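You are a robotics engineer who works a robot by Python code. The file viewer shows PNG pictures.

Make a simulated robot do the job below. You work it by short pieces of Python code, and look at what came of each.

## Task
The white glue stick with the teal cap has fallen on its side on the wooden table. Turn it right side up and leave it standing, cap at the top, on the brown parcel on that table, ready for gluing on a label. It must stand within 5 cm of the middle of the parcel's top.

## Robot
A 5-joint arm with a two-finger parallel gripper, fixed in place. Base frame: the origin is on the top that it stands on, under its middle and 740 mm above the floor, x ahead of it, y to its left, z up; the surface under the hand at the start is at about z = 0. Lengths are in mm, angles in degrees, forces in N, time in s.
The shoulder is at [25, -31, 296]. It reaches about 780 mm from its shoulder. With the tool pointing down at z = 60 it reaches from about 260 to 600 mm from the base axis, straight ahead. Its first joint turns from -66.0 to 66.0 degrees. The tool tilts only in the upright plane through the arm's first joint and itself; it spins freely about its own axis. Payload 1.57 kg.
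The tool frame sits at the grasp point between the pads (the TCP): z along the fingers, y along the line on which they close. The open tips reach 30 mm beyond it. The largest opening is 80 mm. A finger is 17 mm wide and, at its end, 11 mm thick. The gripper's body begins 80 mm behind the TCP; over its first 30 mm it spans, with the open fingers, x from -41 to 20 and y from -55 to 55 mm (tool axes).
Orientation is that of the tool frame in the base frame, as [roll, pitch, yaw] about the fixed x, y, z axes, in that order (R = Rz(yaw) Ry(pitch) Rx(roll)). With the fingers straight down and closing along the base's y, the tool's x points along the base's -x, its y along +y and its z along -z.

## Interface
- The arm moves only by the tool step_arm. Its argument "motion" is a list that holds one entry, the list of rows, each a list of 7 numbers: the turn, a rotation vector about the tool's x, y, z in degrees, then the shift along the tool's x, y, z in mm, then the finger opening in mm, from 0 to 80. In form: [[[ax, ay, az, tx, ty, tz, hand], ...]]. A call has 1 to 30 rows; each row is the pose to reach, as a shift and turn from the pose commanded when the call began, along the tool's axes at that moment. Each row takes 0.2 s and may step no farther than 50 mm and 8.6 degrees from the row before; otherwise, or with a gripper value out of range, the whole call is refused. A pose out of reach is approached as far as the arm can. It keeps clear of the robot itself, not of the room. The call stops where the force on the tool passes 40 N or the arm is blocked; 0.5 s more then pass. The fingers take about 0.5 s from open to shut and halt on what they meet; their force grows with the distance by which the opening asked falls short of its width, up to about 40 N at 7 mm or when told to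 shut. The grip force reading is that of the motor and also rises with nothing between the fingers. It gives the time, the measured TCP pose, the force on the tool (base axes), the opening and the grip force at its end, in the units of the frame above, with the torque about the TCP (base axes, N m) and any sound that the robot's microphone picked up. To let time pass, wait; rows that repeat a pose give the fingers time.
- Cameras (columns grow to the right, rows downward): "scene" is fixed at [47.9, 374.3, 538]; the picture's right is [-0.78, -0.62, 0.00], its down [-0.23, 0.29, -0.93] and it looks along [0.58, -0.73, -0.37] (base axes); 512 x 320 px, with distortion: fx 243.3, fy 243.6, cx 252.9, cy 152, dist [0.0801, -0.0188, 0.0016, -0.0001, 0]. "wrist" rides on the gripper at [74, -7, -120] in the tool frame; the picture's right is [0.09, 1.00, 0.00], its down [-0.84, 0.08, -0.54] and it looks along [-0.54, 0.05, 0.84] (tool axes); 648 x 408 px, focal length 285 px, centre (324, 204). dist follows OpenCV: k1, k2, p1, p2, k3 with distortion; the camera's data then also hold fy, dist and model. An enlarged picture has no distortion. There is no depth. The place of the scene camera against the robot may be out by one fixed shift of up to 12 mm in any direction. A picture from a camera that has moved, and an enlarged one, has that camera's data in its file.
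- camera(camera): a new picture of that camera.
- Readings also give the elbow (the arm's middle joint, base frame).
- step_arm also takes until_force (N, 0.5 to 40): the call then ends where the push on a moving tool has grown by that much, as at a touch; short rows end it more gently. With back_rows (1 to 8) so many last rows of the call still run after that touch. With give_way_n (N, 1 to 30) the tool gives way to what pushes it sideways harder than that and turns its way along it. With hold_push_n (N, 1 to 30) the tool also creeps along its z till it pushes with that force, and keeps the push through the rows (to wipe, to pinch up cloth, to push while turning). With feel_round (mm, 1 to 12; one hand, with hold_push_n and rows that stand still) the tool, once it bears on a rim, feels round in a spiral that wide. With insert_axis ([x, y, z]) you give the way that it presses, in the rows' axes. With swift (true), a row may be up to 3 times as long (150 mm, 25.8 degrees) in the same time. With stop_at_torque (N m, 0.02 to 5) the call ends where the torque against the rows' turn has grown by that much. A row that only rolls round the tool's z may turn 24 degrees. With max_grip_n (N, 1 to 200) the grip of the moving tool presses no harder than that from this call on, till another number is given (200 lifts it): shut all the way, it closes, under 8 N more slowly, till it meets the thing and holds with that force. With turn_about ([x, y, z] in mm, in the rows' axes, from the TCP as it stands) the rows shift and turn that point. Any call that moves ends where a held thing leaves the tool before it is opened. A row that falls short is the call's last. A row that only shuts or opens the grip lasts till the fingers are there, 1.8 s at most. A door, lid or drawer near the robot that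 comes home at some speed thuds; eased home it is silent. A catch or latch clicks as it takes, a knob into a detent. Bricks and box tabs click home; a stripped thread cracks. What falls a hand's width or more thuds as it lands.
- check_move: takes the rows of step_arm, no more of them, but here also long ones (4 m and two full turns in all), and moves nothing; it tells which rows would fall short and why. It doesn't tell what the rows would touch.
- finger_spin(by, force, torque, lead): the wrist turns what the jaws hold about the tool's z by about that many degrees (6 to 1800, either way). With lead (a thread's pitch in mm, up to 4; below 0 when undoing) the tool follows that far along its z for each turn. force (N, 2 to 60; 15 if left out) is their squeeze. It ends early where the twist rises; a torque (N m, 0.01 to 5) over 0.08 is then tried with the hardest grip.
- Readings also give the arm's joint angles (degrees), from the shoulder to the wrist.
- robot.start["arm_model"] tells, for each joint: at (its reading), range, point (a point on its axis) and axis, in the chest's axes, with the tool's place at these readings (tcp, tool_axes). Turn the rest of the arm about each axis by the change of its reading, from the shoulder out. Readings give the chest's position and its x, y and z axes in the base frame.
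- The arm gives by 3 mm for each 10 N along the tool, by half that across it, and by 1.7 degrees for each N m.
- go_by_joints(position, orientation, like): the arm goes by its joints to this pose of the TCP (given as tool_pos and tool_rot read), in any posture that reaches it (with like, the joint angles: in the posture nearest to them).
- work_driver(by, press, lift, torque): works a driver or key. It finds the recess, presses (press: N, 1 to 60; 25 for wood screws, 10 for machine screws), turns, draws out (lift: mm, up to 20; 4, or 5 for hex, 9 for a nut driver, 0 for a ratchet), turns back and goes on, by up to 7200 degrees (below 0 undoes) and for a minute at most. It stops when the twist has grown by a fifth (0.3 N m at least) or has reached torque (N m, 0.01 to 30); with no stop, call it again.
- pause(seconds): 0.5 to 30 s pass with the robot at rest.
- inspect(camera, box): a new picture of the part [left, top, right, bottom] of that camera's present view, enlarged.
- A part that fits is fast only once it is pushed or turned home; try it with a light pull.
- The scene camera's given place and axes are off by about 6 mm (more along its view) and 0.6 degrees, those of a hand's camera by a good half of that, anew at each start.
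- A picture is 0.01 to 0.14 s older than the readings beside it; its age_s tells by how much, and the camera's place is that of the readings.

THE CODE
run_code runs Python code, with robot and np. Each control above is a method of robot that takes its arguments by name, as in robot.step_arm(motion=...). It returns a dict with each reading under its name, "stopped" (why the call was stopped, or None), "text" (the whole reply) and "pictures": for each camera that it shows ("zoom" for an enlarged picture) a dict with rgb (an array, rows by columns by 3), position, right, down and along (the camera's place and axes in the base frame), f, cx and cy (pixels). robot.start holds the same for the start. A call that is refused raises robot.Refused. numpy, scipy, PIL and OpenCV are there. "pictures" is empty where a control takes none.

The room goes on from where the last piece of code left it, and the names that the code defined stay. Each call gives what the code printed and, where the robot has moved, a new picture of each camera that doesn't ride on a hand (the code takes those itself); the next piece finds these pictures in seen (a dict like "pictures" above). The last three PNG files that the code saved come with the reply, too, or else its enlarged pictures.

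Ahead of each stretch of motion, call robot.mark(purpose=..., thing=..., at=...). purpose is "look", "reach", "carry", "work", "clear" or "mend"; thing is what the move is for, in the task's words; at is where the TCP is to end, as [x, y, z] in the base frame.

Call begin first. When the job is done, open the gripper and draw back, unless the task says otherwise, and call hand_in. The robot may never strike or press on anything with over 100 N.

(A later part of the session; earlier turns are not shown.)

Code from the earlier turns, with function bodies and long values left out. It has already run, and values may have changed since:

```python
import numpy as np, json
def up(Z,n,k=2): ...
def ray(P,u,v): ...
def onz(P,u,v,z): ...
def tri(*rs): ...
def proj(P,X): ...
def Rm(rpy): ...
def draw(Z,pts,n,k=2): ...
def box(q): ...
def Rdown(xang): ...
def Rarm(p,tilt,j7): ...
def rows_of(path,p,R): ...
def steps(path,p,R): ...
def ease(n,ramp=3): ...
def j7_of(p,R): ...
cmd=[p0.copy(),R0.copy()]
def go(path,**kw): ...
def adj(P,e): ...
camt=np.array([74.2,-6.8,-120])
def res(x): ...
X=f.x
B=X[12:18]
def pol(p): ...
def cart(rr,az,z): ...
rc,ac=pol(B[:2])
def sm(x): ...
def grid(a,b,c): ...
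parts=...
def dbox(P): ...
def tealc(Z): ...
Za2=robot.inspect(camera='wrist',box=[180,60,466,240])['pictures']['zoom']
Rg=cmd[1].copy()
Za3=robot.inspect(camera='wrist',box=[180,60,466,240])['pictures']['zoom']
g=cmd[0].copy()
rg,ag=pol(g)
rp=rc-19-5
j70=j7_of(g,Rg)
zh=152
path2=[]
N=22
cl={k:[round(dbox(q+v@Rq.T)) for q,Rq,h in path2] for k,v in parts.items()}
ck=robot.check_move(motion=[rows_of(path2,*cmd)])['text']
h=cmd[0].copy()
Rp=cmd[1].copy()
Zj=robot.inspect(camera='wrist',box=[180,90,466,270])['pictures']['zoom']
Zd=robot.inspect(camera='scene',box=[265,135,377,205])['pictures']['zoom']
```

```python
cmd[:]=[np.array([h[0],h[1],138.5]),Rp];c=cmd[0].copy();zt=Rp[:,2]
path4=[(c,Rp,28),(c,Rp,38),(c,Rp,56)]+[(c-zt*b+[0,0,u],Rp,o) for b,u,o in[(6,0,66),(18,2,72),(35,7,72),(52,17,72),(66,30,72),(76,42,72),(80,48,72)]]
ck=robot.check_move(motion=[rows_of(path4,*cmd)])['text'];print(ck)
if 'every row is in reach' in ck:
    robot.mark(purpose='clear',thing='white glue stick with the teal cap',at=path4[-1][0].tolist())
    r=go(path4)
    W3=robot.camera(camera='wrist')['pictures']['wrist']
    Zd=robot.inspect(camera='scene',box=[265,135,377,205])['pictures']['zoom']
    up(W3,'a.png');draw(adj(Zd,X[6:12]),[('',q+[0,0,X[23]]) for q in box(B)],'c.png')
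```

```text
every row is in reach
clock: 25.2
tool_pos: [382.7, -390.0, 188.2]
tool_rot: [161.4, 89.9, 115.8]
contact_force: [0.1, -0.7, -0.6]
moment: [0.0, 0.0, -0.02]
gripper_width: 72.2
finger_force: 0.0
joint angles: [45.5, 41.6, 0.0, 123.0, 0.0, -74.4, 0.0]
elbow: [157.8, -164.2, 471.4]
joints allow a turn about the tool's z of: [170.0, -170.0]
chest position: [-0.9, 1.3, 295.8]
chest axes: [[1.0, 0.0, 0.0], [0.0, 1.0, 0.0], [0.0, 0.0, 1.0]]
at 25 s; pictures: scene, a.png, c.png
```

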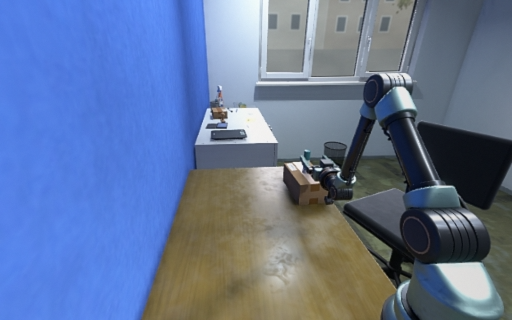

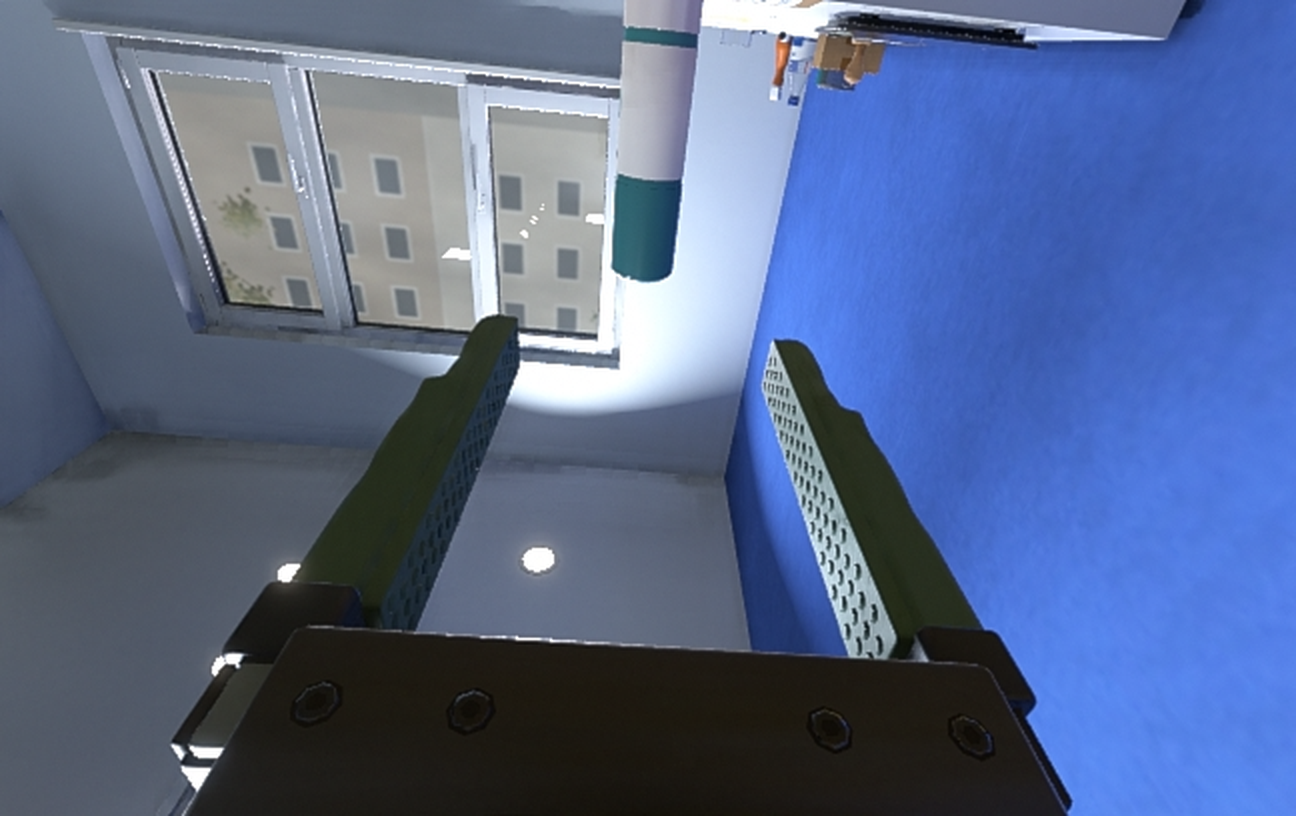

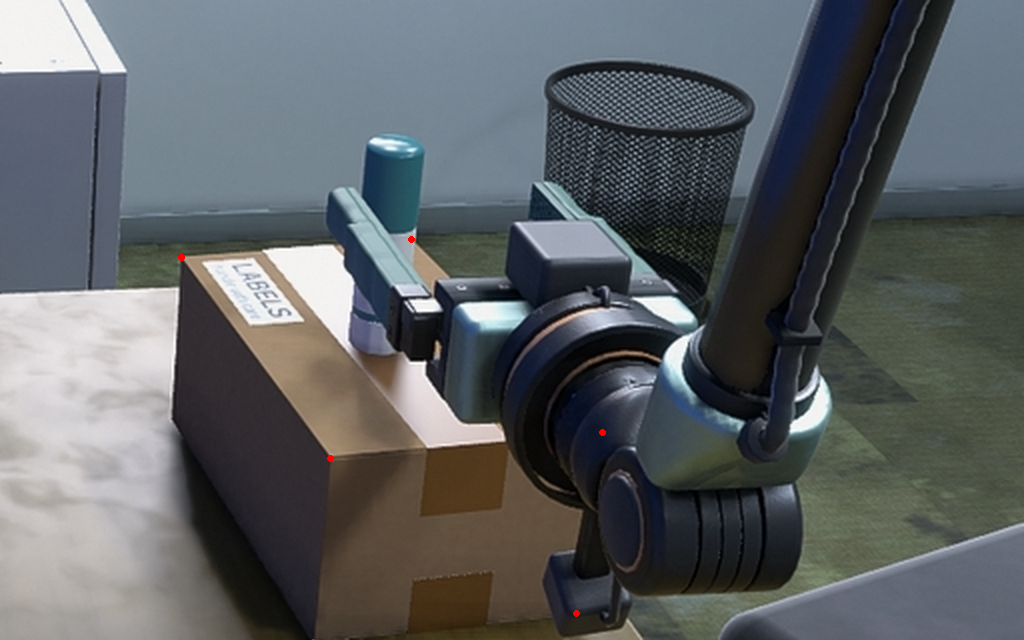

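```python
Zk=robot.inspect(camera='scene',box=[265,135,377,205])['pictures']['zoom'];Q=adj(Zk,X[6:12])
ft=onz(Q,377/2,343/2,89);print('foot',ft,'from middle',np.linalg.norm(ft[:2]-B[:2]))
print('top if upright',proj(Q,ft+[0,0,95.4])*2)
print('tips to axis along tool z',(ft-(cmd[0]+30*Rp[:,2]))@Rp[:,2])
draw(Q,[('middle',[B[0],B[1],89])],'c.png')
```

```text
foot [ 451.36 -461.86   89.  ] from middle 5.0877853164265225
top if upright [396.19 145.42]
tips to axis along tool z 68.97581151265011
at 25 s; pictures: c.png
```

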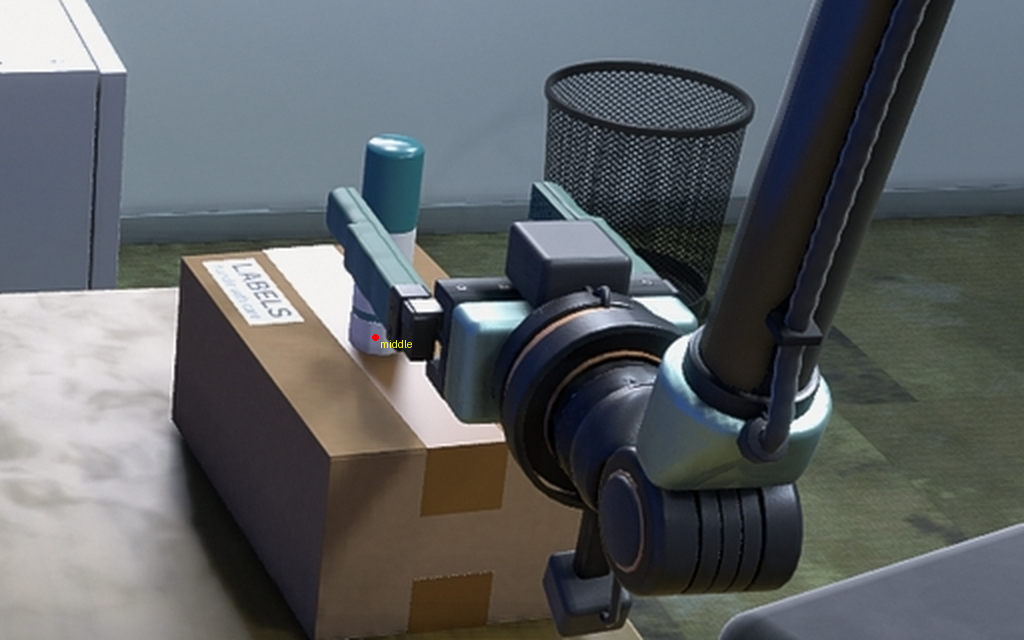

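Request:
hand_in()

```text
Handed in.
```

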